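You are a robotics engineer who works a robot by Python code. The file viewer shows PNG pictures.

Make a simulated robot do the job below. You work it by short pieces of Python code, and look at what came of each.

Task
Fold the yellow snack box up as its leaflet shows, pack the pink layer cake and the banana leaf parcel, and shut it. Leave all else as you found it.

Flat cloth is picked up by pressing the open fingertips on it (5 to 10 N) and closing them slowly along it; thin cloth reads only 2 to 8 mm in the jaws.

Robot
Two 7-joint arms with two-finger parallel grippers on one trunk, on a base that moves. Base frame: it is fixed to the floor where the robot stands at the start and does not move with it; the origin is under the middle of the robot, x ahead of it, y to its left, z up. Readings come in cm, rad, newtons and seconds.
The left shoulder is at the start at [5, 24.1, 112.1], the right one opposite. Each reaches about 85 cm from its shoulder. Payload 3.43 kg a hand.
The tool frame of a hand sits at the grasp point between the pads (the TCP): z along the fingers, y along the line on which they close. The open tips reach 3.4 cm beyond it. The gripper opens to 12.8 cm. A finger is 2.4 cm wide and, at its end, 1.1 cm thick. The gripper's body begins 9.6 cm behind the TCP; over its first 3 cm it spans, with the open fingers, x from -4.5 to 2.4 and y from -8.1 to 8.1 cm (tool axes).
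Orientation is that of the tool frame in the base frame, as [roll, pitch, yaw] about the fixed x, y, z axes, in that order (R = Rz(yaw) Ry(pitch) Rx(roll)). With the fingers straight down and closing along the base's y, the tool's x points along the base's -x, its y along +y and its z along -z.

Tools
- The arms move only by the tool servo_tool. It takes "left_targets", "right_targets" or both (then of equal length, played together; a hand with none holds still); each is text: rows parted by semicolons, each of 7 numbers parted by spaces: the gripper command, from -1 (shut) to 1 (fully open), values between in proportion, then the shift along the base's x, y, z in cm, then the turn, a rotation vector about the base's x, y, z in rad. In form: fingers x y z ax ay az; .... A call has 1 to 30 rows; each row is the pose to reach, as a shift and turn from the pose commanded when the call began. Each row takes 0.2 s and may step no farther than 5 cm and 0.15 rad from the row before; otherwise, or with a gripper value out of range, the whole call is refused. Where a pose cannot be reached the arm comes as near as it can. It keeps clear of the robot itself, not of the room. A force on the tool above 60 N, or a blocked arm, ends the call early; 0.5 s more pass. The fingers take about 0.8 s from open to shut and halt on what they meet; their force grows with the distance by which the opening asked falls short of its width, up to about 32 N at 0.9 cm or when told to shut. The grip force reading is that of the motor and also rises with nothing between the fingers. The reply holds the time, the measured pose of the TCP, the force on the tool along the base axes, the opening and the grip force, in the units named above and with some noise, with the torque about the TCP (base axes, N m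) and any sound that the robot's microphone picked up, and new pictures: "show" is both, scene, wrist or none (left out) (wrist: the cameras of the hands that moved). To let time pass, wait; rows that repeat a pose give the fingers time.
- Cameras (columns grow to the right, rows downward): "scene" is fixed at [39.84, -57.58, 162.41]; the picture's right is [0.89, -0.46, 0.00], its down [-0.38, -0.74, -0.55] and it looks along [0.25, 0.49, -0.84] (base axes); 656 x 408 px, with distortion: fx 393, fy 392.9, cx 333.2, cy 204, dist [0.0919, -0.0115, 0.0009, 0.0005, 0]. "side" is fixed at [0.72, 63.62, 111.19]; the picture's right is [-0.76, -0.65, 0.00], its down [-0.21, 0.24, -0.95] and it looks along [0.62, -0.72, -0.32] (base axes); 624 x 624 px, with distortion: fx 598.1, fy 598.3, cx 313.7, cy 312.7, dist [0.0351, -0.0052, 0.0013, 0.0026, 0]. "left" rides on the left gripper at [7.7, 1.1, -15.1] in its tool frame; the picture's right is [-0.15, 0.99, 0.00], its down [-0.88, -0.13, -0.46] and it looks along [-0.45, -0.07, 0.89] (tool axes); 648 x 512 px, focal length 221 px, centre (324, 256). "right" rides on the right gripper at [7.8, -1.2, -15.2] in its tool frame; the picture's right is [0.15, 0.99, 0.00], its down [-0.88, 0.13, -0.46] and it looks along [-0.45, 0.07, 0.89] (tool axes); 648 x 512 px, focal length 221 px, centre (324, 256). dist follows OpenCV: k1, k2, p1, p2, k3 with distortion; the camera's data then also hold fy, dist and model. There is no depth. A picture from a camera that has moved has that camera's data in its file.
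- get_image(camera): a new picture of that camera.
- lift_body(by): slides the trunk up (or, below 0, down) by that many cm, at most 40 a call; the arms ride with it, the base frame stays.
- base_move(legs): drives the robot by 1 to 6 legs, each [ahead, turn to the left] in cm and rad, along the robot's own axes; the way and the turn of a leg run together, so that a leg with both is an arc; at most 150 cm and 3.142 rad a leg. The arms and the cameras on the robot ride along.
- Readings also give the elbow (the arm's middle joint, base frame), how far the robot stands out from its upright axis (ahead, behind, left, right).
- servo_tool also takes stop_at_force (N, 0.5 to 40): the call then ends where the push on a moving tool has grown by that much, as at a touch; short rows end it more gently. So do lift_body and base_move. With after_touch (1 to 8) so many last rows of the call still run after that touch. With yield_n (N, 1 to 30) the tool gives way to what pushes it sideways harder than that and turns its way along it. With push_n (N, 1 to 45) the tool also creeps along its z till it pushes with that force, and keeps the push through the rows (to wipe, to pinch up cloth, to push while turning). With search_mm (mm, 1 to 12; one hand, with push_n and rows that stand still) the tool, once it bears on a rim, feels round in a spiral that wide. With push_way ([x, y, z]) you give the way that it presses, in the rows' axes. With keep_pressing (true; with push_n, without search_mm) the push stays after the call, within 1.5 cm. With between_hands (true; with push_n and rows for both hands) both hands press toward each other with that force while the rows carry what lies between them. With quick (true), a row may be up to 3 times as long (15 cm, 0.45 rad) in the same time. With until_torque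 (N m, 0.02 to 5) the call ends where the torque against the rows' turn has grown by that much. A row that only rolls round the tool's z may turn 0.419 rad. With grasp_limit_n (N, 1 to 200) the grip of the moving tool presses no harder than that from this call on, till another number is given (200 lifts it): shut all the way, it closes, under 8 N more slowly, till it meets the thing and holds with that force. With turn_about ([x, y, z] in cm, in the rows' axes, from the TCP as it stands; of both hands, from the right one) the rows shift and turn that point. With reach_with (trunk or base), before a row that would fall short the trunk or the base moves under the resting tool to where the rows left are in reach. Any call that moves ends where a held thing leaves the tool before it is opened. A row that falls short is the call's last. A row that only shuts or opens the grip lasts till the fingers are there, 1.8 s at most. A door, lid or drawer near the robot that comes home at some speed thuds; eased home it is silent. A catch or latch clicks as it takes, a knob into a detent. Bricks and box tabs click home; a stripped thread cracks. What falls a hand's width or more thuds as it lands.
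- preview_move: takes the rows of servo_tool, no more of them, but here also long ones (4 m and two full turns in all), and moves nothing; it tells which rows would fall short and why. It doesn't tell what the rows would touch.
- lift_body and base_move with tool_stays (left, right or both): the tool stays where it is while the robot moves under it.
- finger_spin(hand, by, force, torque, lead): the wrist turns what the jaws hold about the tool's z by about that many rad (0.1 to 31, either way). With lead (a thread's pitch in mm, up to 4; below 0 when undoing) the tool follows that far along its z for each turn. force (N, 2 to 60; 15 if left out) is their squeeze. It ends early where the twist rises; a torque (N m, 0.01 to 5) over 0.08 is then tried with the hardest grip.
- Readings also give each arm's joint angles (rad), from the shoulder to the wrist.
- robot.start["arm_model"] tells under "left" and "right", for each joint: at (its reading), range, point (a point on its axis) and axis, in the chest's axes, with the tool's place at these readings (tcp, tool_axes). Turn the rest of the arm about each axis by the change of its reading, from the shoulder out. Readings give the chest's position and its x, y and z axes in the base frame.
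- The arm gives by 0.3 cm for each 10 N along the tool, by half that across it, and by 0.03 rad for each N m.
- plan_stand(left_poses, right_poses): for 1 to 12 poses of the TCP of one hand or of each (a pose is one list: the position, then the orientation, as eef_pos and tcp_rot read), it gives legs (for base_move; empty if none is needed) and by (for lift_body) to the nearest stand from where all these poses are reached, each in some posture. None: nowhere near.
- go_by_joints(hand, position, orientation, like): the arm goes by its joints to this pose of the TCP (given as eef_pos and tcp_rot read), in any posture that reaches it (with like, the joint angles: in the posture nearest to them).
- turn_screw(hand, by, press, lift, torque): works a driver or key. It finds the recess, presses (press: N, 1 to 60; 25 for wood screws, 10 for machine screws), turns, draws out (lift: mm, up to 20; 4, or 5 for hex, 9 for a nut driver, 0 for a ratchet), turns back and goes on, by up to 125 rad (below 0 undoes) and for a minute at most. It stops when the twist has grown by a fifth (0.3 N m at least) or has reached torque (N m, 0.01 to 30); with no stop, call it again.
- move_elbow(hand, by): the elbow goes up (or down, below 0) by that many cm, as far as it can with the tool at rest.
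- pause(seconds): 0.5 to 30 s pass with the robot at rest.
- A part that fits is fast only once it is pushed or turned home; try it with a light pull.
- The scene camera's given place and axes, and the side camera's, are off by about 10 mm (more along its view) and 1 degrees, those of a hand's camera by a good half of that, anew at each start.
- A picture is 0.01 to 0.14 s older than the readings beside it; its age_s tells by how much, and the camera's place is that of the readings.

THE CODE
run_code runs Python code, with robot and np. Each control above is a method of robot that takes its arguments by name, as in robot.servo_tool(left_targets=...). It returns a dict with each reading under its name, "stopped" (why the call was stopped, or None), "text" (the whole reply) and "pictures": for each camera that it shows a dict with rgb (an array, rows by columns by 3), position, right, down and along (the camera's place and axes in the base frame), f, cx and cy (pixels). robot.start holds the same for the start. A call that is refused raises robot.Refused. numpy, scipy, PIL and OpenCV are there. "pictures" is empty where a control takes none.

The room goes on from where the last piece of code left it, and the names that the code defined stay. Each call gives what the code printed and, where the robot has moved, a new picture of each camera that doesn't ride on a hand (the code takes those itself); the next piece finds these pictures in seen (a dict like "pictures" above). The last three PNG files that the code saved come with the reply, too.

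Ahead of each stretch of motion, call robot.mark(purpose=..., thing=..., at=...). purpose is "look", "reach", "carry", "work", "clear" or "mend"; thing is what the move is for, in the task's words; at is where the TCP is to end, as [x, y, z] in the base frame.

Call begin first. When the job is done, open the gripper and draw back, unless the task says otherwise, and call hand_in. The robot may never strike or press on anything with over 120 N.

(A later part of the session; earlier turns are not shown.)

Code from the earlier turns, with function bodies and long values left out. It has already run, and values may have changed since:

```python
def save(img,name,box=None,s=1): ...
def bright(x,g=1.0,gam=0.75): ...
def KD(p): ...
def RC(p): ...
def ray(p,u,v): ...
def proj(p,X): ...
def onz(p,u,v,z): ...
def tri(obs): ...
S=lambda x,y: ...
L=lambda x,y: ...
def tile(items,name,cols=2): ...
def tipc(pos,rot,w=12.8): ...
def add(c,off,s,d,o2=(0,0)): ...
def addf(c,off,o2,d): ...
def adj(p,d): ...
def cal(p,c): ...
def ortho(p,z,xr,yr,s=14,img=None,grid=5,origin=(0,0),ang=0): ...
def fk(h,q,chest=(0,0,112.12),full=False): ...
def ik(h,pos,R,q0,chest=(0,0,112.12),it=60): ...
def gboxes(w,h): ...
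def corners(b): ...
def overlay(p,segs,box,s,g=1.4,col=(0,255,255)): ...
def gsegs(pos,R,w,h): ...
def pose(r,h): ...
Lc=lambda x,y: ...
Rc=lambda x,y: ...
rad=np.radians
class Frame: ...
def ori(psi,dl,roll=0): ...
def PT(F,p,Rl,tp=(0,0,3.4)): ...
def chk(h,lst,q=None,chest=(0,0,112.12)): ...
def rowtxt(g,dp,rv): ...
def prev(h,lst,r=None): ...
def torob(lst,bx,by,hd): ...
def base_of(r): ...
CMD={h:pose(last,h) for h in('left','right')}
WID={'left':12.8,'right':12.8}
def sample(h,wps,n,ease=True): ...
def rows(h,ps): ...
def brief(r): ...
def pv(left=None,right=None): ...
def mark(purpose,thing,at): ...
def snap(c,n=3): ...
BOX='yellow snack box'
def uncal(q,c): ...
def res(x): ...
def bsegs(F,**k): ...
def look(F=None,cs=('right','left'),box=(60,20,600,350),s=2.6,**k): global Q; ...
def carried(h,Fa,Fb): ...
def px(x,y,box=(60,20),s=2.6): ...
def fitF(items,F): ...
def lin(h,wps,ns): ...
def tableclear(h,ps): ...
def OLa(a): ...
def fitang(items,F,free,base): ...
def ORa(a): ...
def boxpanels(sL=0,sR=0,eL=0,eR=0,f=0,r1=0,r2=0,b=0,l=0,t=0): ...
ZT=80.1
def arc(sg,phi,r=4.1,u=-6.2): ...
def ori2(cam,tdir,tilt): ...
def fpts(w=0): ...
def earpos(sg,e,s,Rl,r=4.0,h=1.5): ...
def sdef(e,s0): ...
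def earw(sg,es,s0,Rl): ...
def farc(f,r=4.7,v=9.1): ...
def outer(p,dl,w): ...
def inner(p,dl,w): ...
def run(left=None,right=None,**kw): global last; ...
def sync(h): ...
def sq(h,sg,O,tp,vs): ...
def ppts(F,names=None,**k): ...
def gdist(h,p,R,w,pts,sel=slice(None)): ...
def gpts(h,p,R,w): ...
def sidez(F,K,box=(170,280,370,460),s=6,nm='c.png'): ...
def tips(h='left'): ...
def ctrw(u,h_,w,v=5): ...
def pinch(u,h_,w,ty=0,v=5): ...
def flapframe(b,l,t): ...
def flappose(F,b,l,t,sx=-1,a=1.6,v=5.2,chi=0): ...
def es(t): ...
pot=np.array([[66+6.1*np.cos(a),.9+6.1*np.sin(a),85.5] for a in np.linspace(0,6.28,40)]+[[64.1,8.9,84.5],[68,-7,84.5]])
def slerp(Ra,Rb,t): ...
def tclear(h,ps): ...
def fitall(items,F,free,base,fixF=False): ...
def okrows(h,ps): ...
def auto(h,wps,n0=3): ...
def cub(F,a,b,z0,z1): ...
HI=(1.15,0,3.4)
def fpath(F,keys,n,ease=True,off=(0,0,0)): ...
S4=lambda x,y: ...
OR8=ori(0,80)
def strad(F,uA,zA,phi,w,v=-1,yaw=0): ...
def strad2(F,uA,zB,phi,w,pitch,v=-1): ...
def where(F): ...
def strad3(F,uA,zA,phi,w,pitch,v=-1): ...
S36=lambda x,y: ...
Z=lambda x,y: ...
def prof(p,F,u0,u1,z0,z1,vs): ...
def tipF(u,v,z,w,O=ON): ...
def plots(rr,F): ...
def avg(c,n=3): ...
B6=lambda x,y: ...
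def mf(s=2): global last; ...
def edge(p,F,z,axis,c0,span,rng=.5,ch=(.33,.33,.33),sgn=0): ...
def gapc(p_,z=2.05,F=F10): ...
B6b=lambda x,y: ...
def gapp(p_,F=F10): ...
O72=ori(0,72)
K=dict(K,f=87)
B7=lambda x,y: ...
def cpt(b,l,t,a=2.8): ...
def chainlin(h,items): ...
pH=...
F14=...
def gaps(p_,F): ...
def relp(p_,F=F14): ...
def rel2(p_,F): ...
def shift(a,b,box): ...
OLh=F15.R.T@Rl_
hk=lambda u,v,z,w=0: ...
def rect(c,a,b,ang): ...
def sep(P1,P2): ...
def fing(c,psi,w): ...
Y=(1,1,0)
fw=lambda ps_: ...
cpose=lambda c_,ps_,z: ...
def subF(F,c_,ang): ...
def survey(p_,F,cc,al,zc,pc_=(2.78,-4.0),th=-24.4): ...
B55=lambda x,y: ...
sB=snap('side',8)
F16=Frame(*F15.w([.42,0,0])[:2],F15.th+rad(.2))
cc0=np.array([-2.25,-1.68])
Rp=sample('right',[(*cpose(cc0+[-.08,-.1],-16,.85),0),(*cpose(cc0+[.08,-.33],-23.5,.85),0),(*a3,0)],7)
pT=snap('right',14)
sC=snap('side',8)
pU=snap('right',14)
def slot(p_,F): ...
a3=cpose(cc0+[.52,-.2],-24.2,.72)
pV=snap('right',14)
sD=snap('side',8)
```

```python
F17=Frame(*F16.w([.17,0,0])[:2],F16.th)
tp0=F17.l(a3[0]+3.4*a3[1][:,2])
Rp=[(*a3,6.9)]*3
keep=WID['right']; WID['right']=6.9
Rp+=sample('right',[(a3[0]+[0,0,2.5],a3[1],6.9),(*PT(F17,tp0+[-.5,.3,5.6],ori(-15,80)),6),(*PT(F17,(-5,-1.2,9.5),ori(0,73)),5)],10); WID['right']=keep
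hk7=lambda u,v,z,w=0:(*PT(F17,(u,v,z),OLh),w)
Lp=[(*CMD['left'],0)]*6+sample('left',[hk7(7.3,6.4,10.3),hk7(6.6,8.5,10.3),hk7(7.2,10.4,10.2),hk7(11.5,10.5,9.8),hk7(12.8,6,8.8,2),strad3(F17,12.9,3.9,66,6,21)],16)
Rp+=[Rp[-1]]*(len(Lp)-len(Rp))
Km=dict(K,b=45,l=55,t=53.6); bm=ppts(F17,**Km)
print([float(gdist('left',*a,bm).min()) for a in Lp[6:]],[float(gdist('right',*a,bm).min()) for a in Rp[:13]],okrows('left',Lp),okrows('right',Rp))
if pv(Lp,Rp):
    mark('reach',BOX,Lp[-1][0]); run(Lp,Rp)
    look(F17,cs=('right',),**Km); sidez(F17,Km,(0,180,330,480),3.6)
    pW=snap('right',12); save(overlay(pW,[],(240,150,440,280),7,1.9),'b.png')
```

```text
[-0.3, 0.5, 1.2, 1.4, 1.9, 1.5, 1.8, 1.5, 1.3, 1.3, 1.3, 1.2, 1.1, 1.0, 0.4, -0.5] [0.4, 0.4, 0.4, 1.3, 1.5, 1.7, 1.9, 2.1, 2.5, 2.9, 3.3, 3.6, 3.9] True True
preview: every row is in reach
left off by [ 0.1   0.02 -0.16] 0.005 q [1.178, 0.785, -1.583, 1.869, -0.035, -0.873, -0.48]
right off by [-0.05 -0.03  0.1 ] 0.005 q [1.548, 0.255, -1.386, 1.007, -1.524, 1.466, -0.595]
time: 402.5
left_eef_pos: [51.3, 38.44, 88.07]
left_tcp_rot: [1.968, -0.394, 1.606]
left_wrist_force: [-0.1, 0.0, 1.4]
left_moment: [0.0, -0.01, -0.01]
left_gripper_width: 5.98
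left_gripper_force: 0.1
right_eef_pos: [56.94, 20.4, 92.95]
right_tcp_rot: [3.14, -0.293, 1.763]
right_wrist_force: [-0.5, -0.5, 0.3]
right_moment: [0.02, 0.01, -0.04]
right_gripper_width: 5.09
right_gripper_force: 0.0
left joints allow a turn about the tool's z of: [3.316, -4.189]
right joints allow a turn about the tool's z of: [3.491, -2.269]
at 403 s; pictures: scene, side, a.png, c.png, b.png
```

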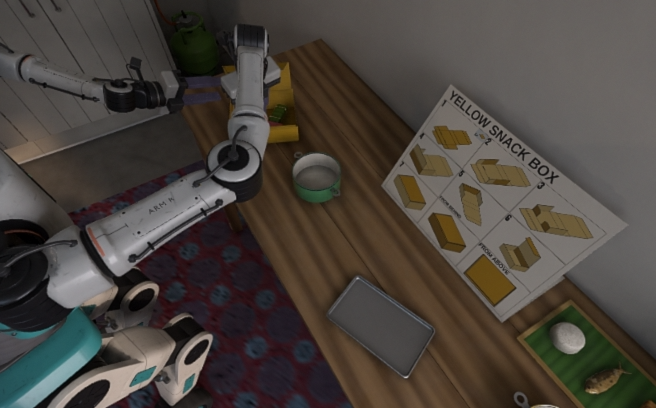

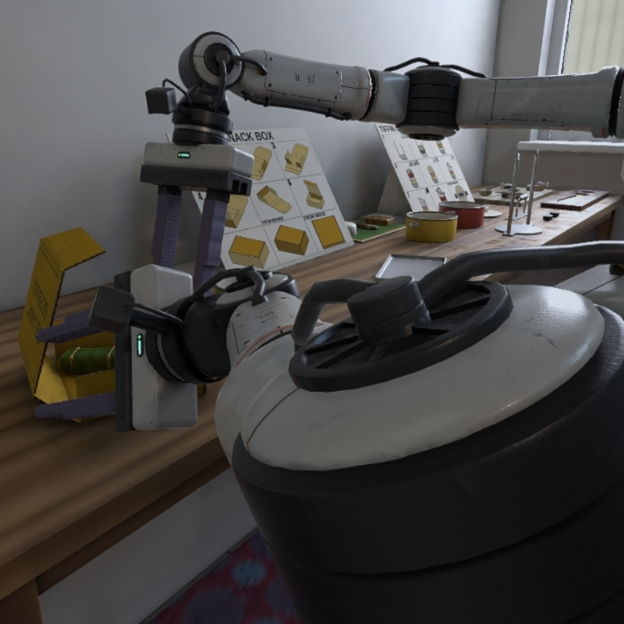

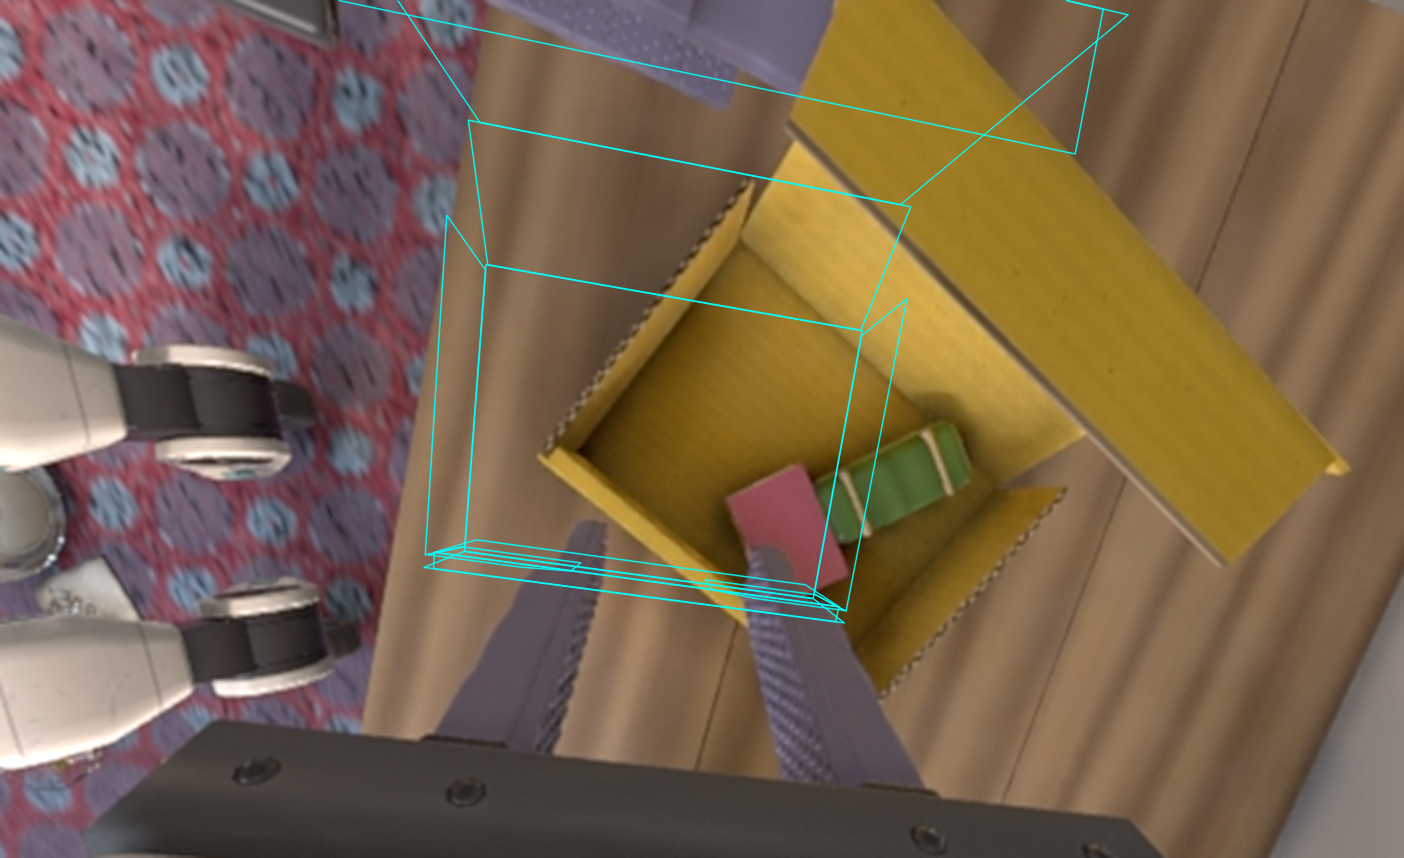

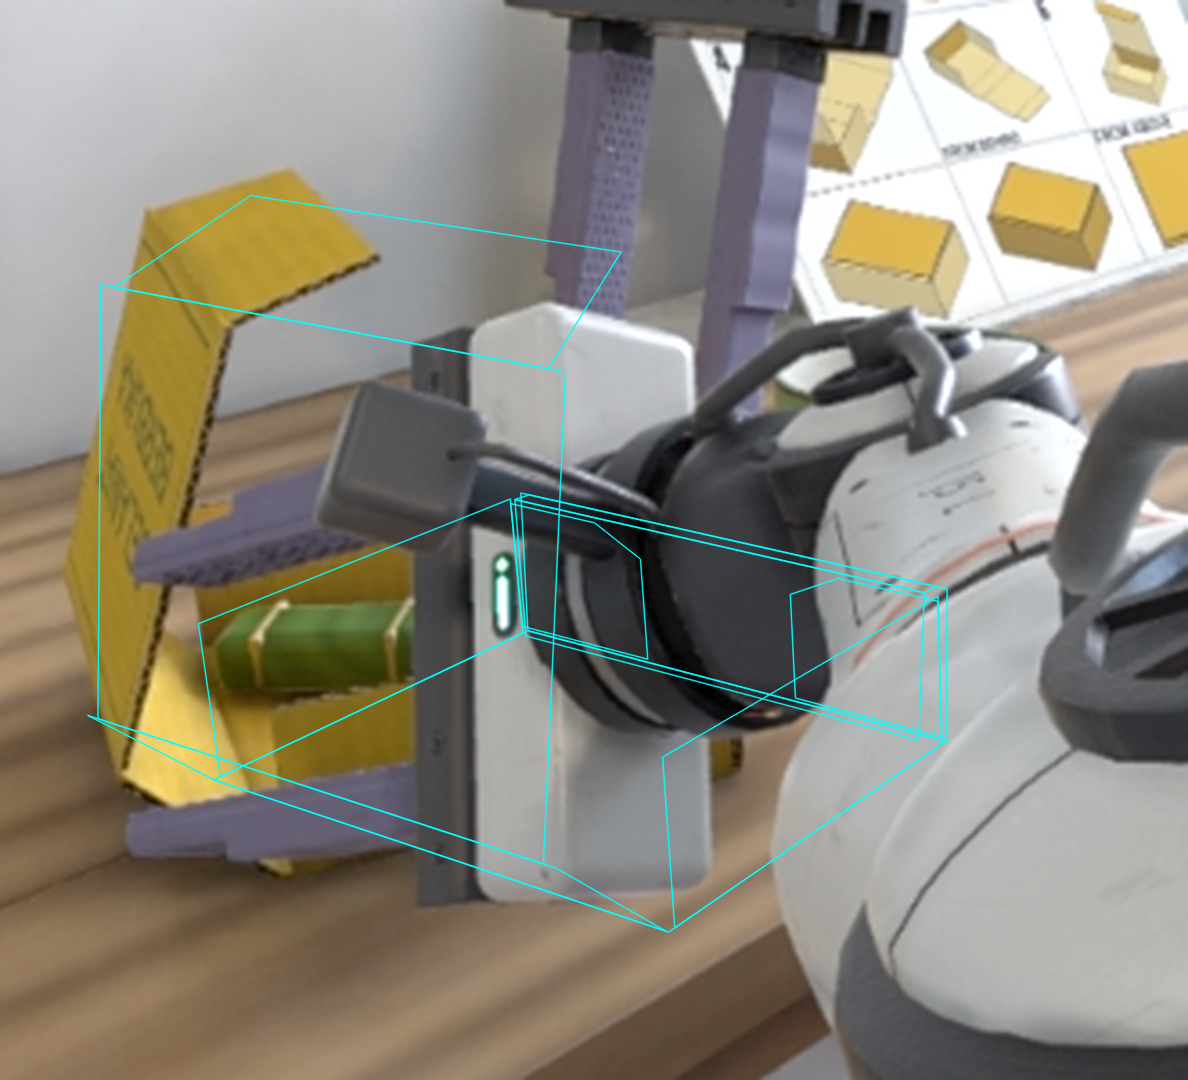

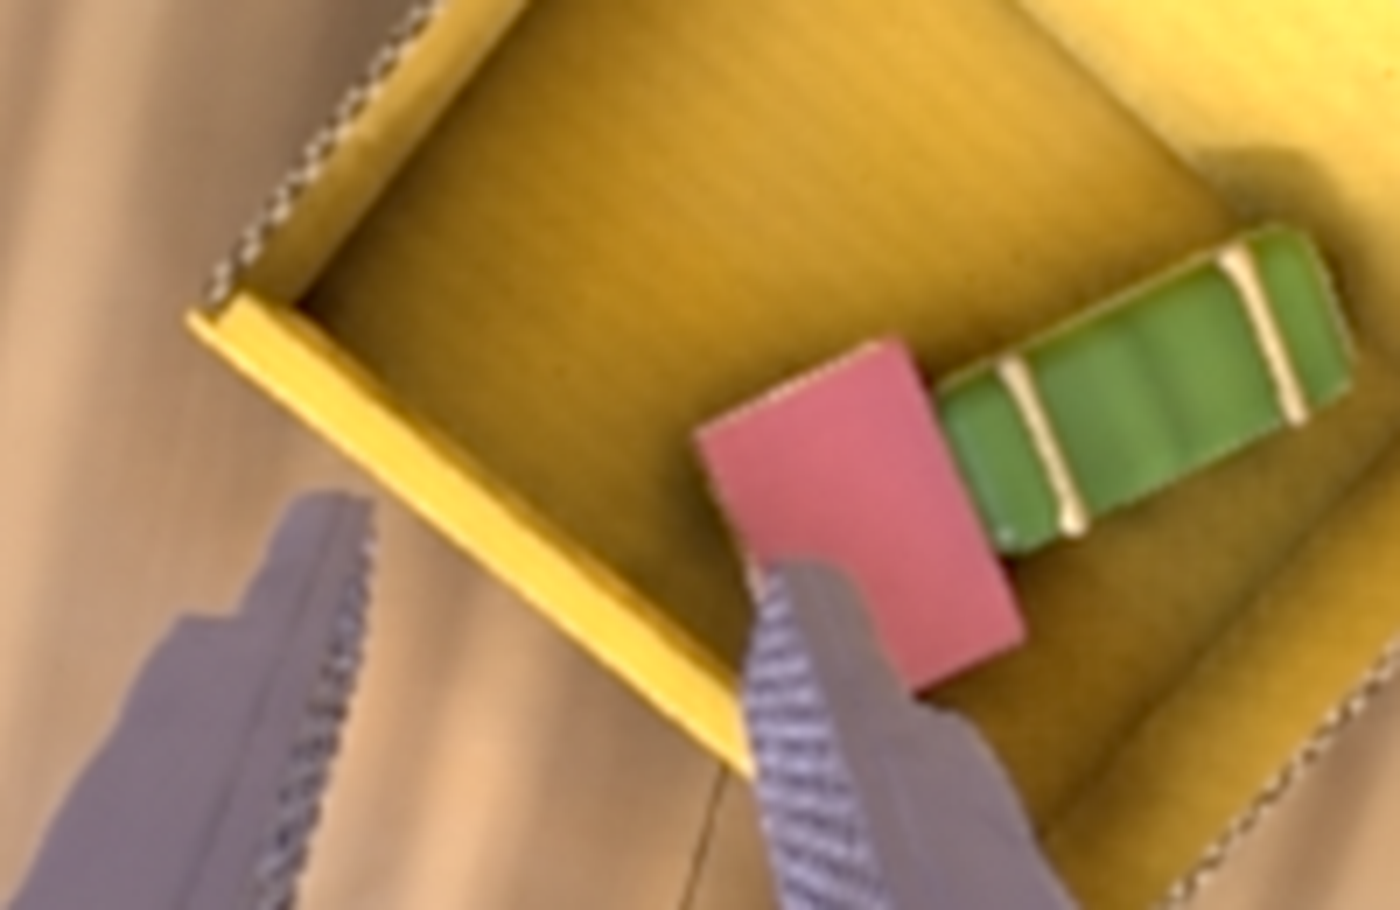

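```python
Fg=Frame(62,27,rad(70))
F18,Km=fitall([('right',(538,458),'front',2),('right',(752,180),'sL',2),('right',(1066,487),'sR',2),('right',(1349,470),'lid',3),('right',(1088,433),'back',3),('side',S36(122,780),'back',2),('side',S36(62,573),'back',3),('side',S36(229,325),'lid',2),('side',S36(146,209),'lid',3),('side',S36(381,260),'flap',2),('side',S36(291,169),'flap',3)],Fg,['b','l','t'],Km)
where(F18); print(F17.l(F18.o), boxpanels(**Km)['flap'][[0,2]],boxpanels(**Km)['lid'][0])
look(F18,**Km); sidez(F18,Km,(0,180,330,480),3.6)
survey(pW,F18,(-2.4,-1.7),-24.4,2.12,(2.88,-4.05))
for xy in[(893,336),(1027,638),(694,435)]: print(F18.l(onz(pW,240+xy[0]/7,150+xy[1]/7,ZT+2.12)).round(2))
for xy in[(374,660),(757,714),(708,943),(353,899)]: print('before',F17.l(onz(pV,*B55(*xy),ZT+2.12)).round(2))
```

```text
[61.245 26.64  80.1  ] 69.6 {'b': np.float64(47.9), 'l': np.float64(60.4), 't': np.float64(57.2)} res [-0.5  0.1 -0.6  0.6 -0.9  1.4 -0.9 -0.6  6.2 -3.8  1.5 -0.2  2.7 -2.3 -1.4  1.4  1.  -0.1 -0.9 -0.5  0.6  0.8]
R hi [-5.571  2.937  9.927] L tips lower edges [array([7.69, 8.84, 8.84]), array([ 8.76, 11.79,  3.75])]
[-0.718 -6.571  0.   ] [[ 6.436 -8.1   16.062]
 [ 2.079  7.03  17.187]] [10.423 -8.67   4.004]
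back 7.01 foot [-6.17] rim [-6.15, -5.84]
cake faces -2.06 -2.31 2.02 2.03 -> du -0.08 ang -26.4
parcel bands 2.19 -2.19 ends 3.87 -3.65 side [-1.76, -1.76]
[0.54 0.18 2.12]
[-1.89 -5.36  2.12]
[-3.05  1.79  2.12]
before [0.59 0.05 2.12]
before [-1.87 -5.39  2.12]
before [-5.5  -3.74  2.12]
before [-3.05  1.67  2.12]
at 403 s; pictures: a.png, b.png, c.png
```

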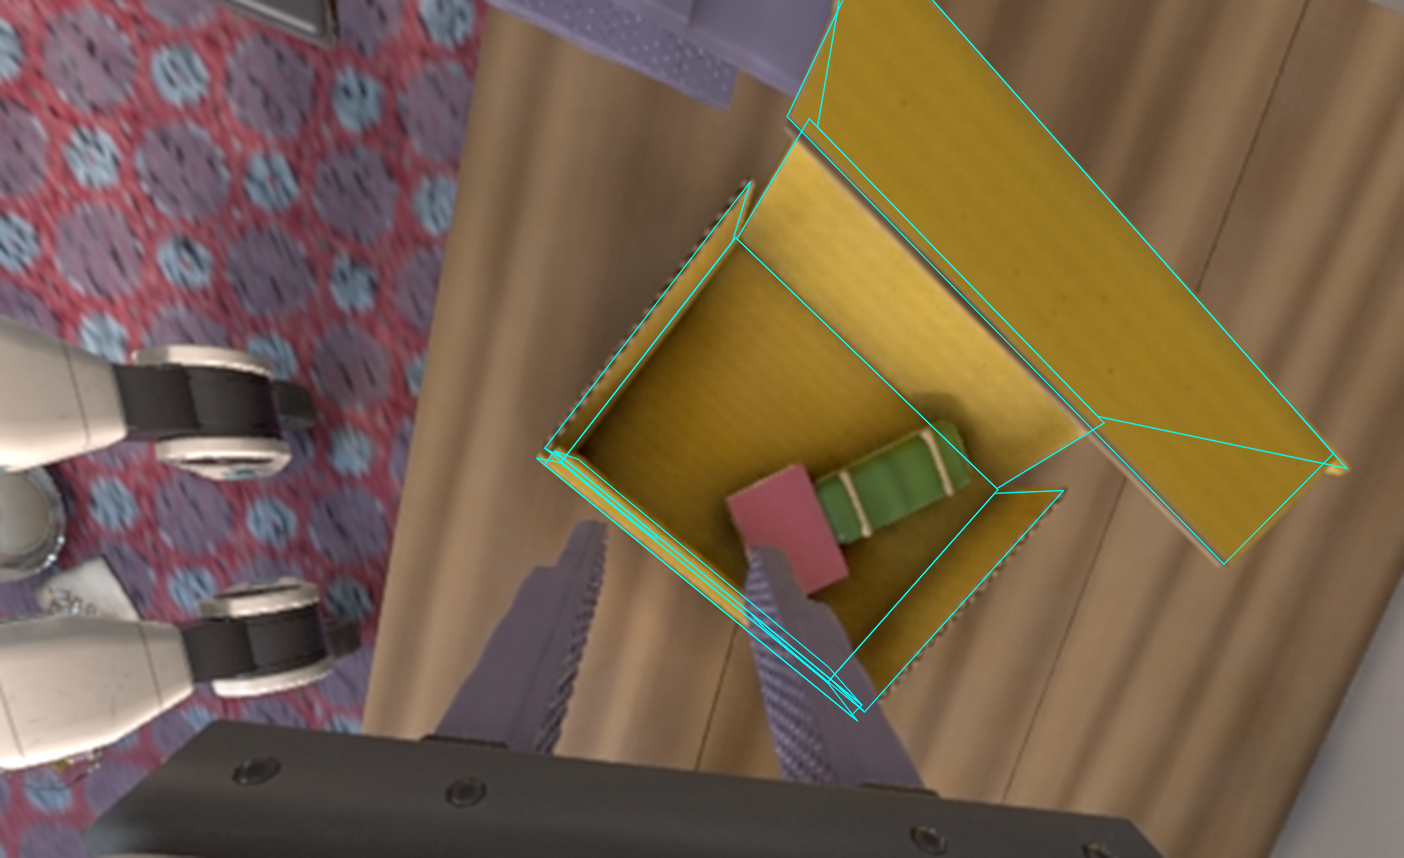

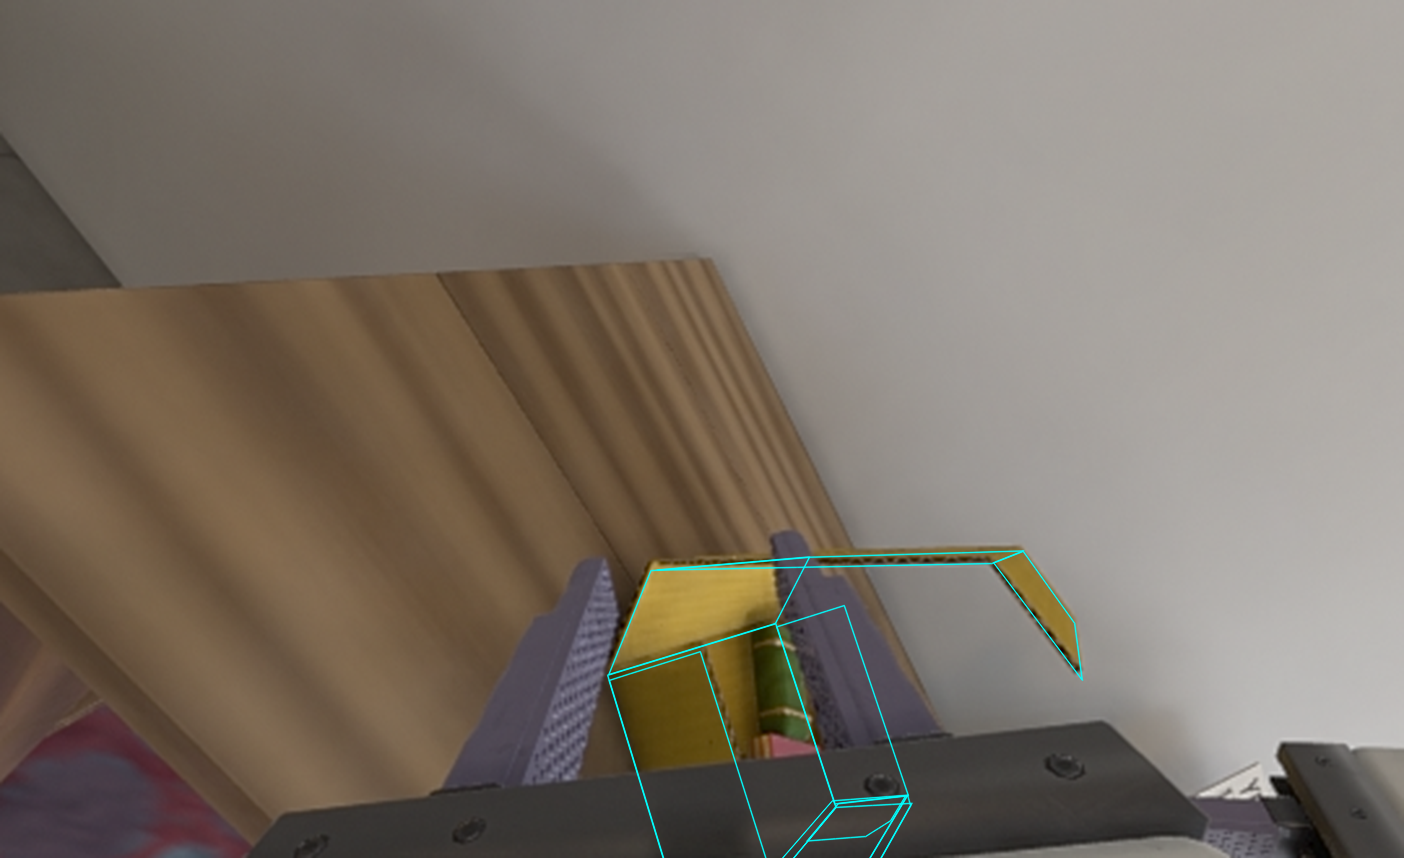

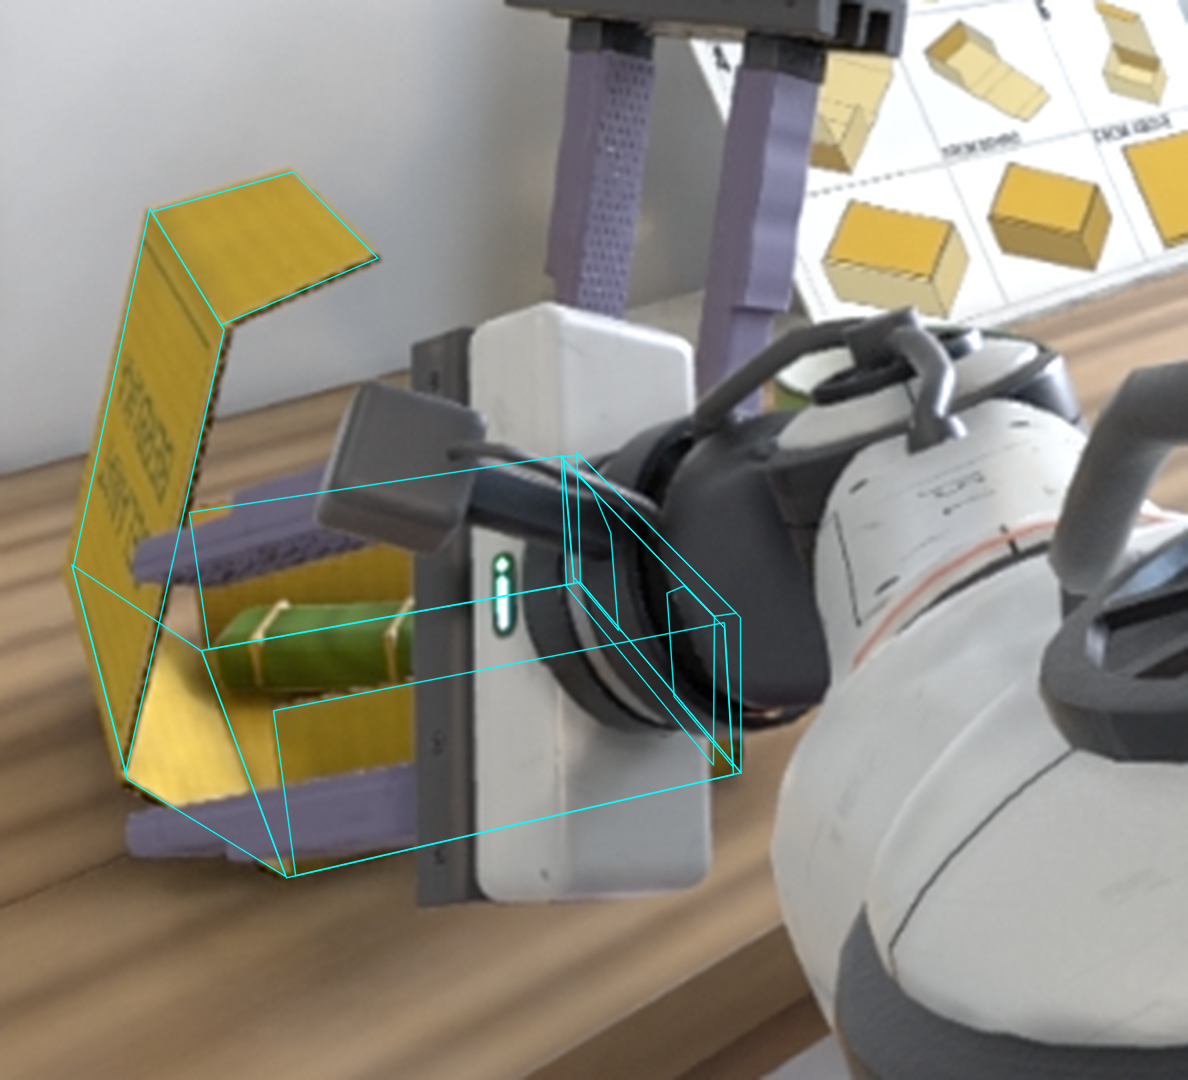

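```python
def pt(h,a): return robot.preview_move(**{h+'_targets':rows(h,[a])})['text'][:170]
for nm,a in[('open',strad3(F18,13.5,3.9,66,6,21)),('push',strad3(F18,10,3.8,64,6,21)),('mid',strad3(F18,9.15,3.65,41,7.5,14)),('tuck',strad3(F18,9.1,3.6,27,9,10)),('sq',strad2(F18,6.9,7.05,15,10.8,8)),('press',strad2(F18,6.9,4.9,3,10.8,8))]:
    print(nm,tclear('left',[a]),pt('left',a))
for nm,a in[('above',PT(F18,(0,0,18.2),O72,HI)),('above v3',PT(F18,(0,3,18.2),O72,HI)),('flap',PT(F18,(-.3,2,15.5),O72,HI)),('tuck',PT(F18,(-4.4,2,6.2),OR8,HI)),('stop',PT(F18,(-7.05,0,3.3),OR8,HI))]:
    print(nm,gdist('right',*a,7,pot).min(),pt('right',(*a,5)))
```

```text
open 3.06 every row is in reach
push 2.93 every row is in reach
mid 1.71 every row is in reach
tuck 1.45 every row is in reach
sq 2.34 every row is in reach
press 2.85 every row is in reach
above 19.2 every row is in reach
above v3 20.1 every row is in reach
flap 17.8 every row is in reach
tuck 11.0 every row is in reach
stop 7.1 every row is in reach
at 403 s; pictures: scene, side
```

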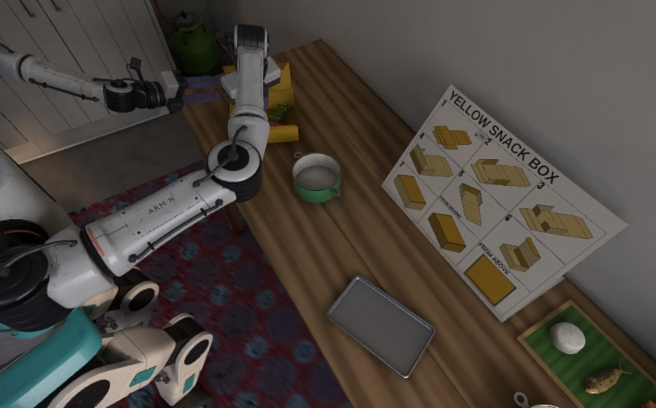

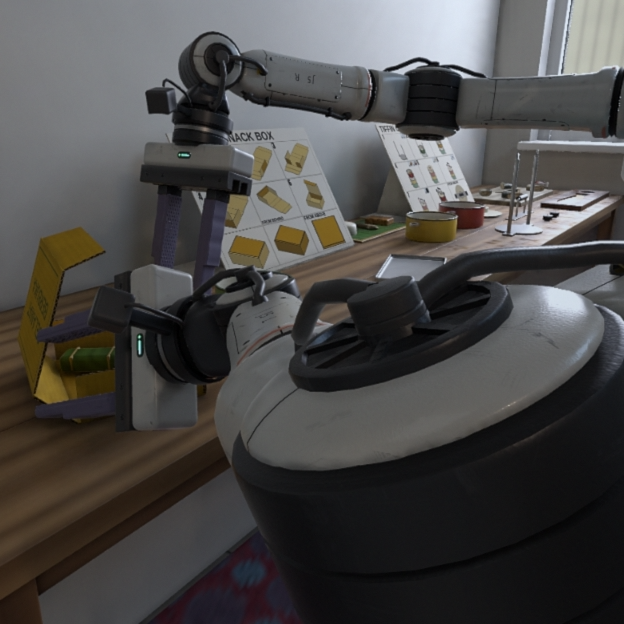

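```python
sync('left'); sync('right'); pl,Rl_=CMD['left']
e1=strad3(F18,14.8,3.9,66,6,21,v=13.5); e2=strad3(F18,14.8,3.9,66,6,21,v=8); e3=strad3(F18,14.0,3.9,66,6,21,v=-1)
w1=(pl+F18.R@[.3,2.2,0],Rl_,6)
Rm_=slerp(Rl_,e1[1],.6); tipm=F18.l(e1[0]+3.4*e1[1][:,2]); w2=(F18.w(tipm+[-.6,0,0])-3.4*Rm_[:,2],Rm_,6)
Lp=auto('left',[w1,w2,e2,e3],15)
Rp=sample('right',[(*PT(F18,(-3.5,1.5,16),ori(14,72),HI),5),(*PT(F18,(-.8,0,18.6),O72,HI),5)],len(Lp))
b1=ppts(F18,**Km); b2=ppts(F18,**dict(Km,b=44,l=52))
print(len(Lp),[float(gdist('left',*a,b1).min()) for a in Lp],[float(gdist('left',*a,b2).min()) for a in Lp],tclear('left',Lp),[float(gdist('right',*a,b1).min()) for a in Rp])
if min(gdist('left',*a,b2).min() for a in Lp[2:])>.8 and pv(Lp,Rp):
    mark('mend',BOX,Lp[-1][0]); run(Lp,Rp)
    look(F18,**Km); sidez(F18,Km,(0,180,330,480),3.6)
```

```text
15 [1.4, 2.0, 2.2, 2.6, 3.2, 3.7, 3.6, 3.1, 3.2, 3.4, 3.5, 3.4, 2.5, 1.0, 0.3] [1.9, 2.5, 2.5, 2.5, 2.5, 2.7, 2.4, 1.7, 1.8, 2.0, 1.9, 1.8, 1.6, 0.7, -0.5] 2.9 [4.5, 5.2, 5.9, 6.3, 6.1, 5.7, 5.3, 4.9, 4.5, 4.2, 3.9, 3.7, 3.5, 3.3, 3.2]
at 403 s; pictures: none, as the robot has not moved
```

```python
e3=strad3(F18,13.8,3.9,66,6,19,v=1.0)
Lp=auto('left',[w1,w2,e2,e3],15)
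Rp=sample('right',[(*PT(F18,(-3.5,1.5,16),ori(14,72),HI),5),(*PT(F18,(-.8,0,18.6),O72,HI),5)],len(Lp))
print(len(Lp),[float(gdist('left',*a,b2).min()) for a in Lp],tclear('left',Lp))
if min(gdist('left',*a,b2).min() for a in Lp[2:])>.7 and pv(Lp,Rp):
    mark('mend',BOX,Lp[-1][0]); run(Lp,Rp)
    look(F18,**Km); sidez(F18,Km,(0,180,330,480),3.6)
```

```text
15 [1.8, 2.5, 2.5, 2.5, 2.5, 2.7, 2.6, 2.0, 1.7, 1.8, 1.9, 1.8, 1.5, 1.1, 0.8] 2.56
preview: every row is in reach
left off by [-0.18  0.05 -0.11] 0.007 q [1.391, 0.525, -1.815, 0.99, 0.11, 0.288, -0.576]
right off by [-0.04  0.09  0.13] 0.002 q [1.723, 0.082, -1.389, 0.749, -1.573, 1.501, -0.113]
time: 406.1
left_eef_pos: [62.88, 40.61, 88.05]
left_tcp_rot: [1.934, -0.389, 1.072]
left_wrist_force: [-0.7, -0.6, 0.3]
left_moment: [0.03, -0.01, 0.04]
left_gripper_width: 5.98
left_gripper_force: 0.1
right_eef_pos: [60.18, 23.97, 101.71]
right_tcp_rot: [-3.14, -0.315, 1.213]
right_wrist_force: [0.3, 0.8, -0.1]
right_moment: [-0.02, -0.05, -0.03]
right_gripper_width: 5.09
right_gripper_force: 0.1
left joints allow a turn about the tool's z of: [3.142, -4.189]
right joints allow a turn about the tool's z of: [3.142, -2.793]
at 406 s; pictures: scene, side, a.png, b.png, c.png
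```

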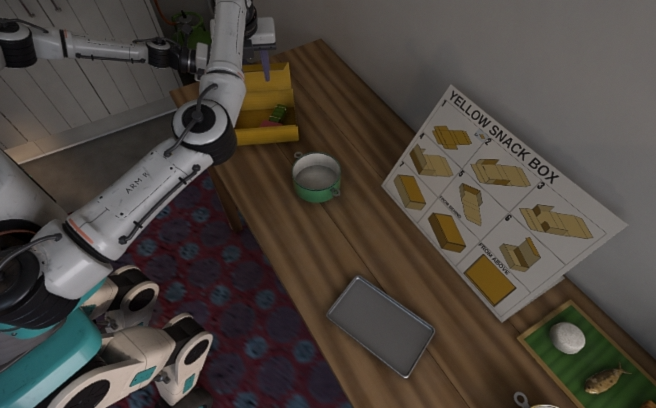

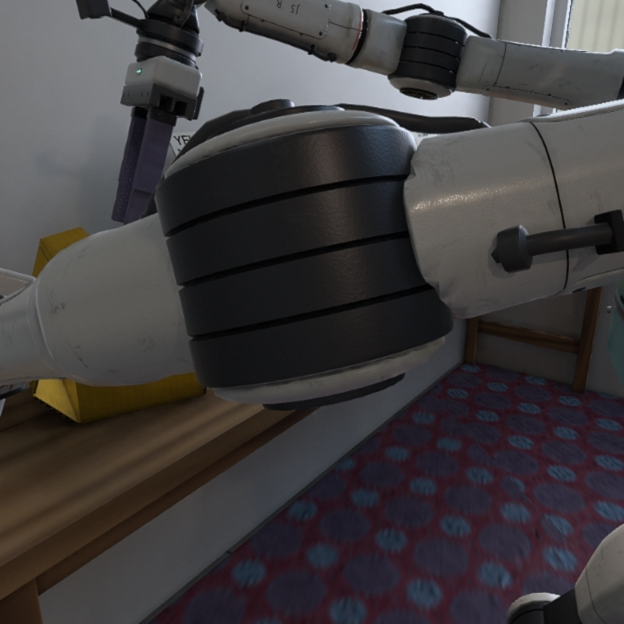

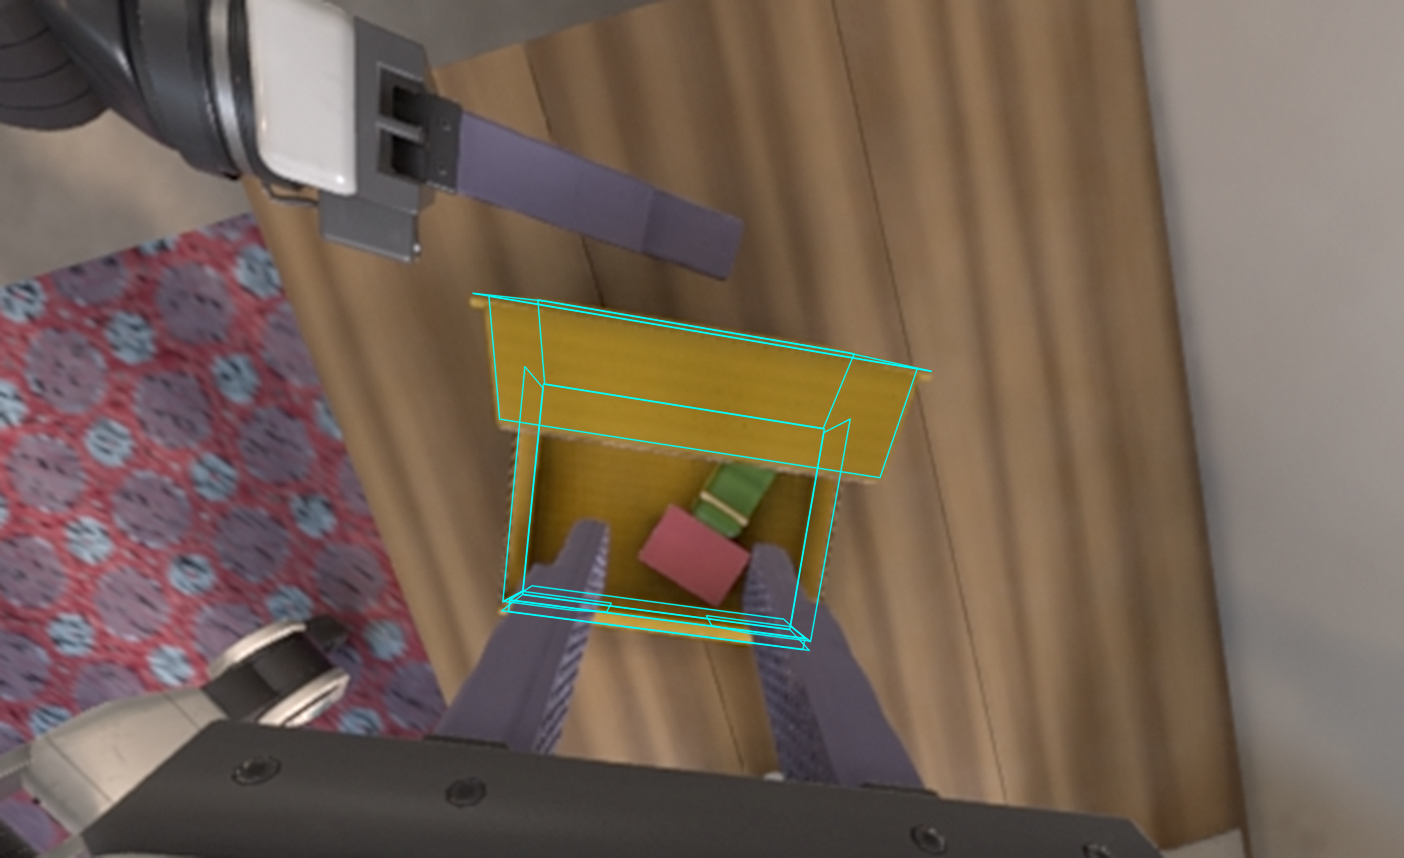

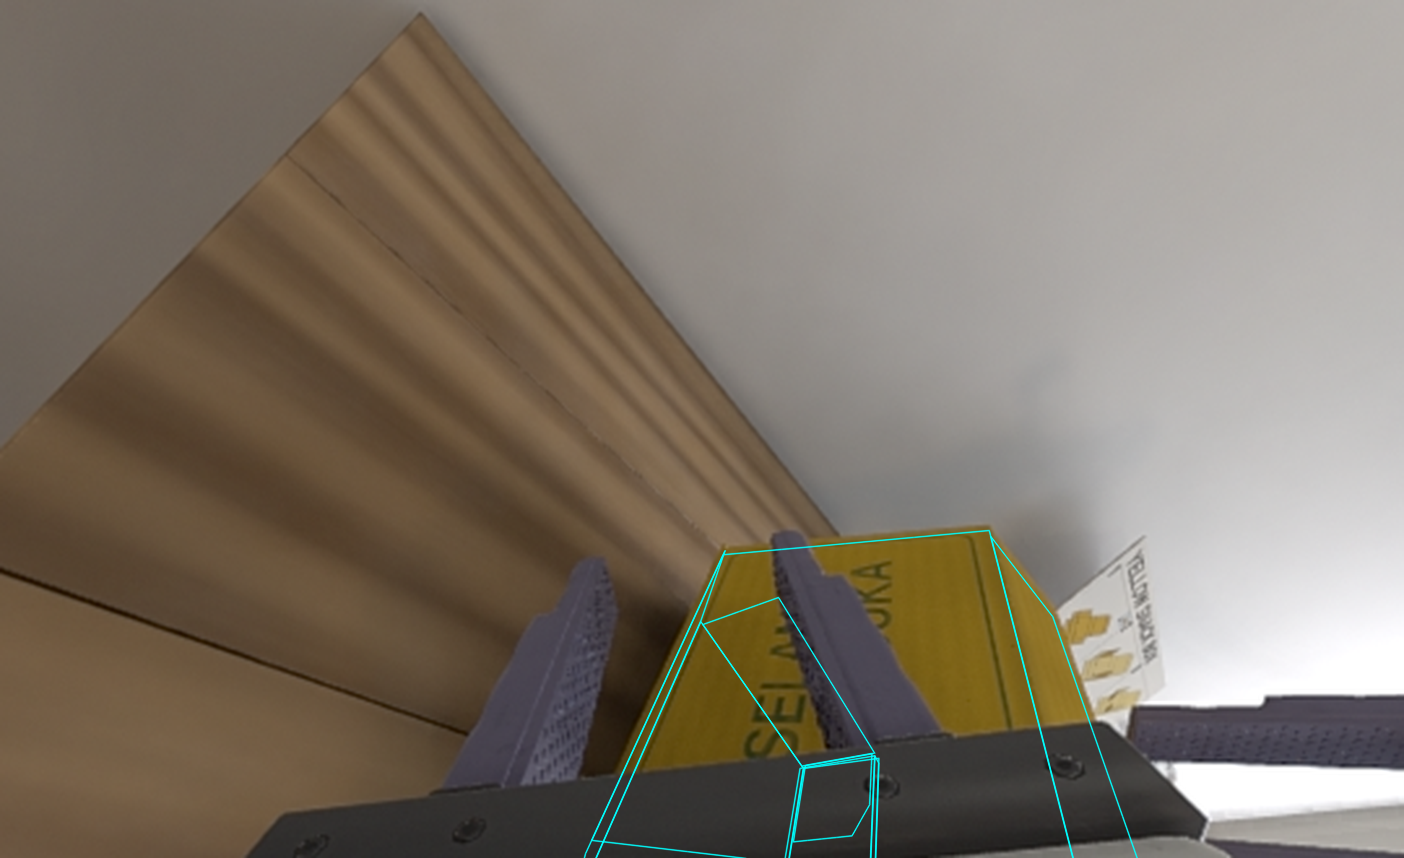

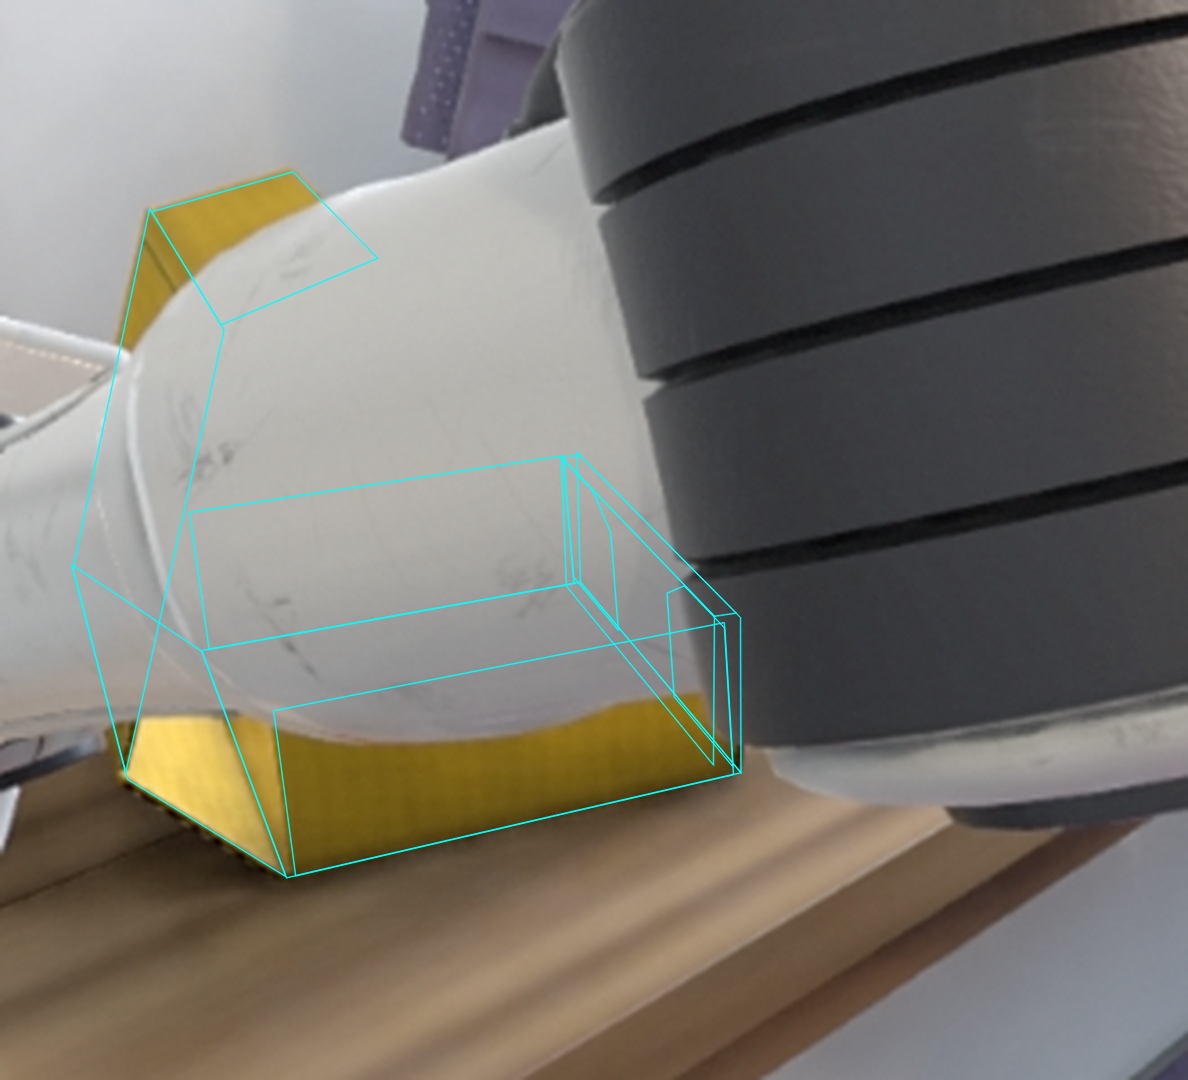

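```python
Lp=sample('left',[strad3(F18,10.2,3.85,64,6,19,v=.3)],6)
mark('work',BOX,Lp[-1][0]); run(Lp)
Kn=dict(K,b=54,l=66,t=57); look(F18,**Kn); where(F18)
save(overlay(snap('right',8),[],(220,150,420,290),7,1.6),'c.png')
```

```text
left off by [-0.18 -0.05 -0.03] 0.009 q [1.375, 0.546, -1.78, 1.148, 0.087, 0.145, -0.613]
time: 407.9
left_eef_pos: [62.24, 36.79, 88.07]
left_tcp_rot: [1.934, -0.42, 1.062]
left_wrist_force: [0.4, -0.5, -0.1]
left_moment: [0.01, -0.01, 0.01]
left_gripper_width: 6.0
left_gripper_force: 0.1
right_eef_pos: [60.19, 23.96, 101.68]
right_tcp_rot: [-3.14, -0.315, 1.213]
right_wrist_force: [0.0, 0.0, -0.5]
right_moment: [-0.01, 0.0, 0.02]
right_gripper_width: 5.09
right_gripper_force: 0.0
left joints allow a turn about the tool's z of: [3.316, -4.538]
R hi [-0.733  0.056 18.704] L tips lower edges [array([ 7.49, -1.32,  8.94]), array([10.07,  0.44,  3.82])]
at 408 s; pictures: scene, side, a.png, b.png, c.png
```

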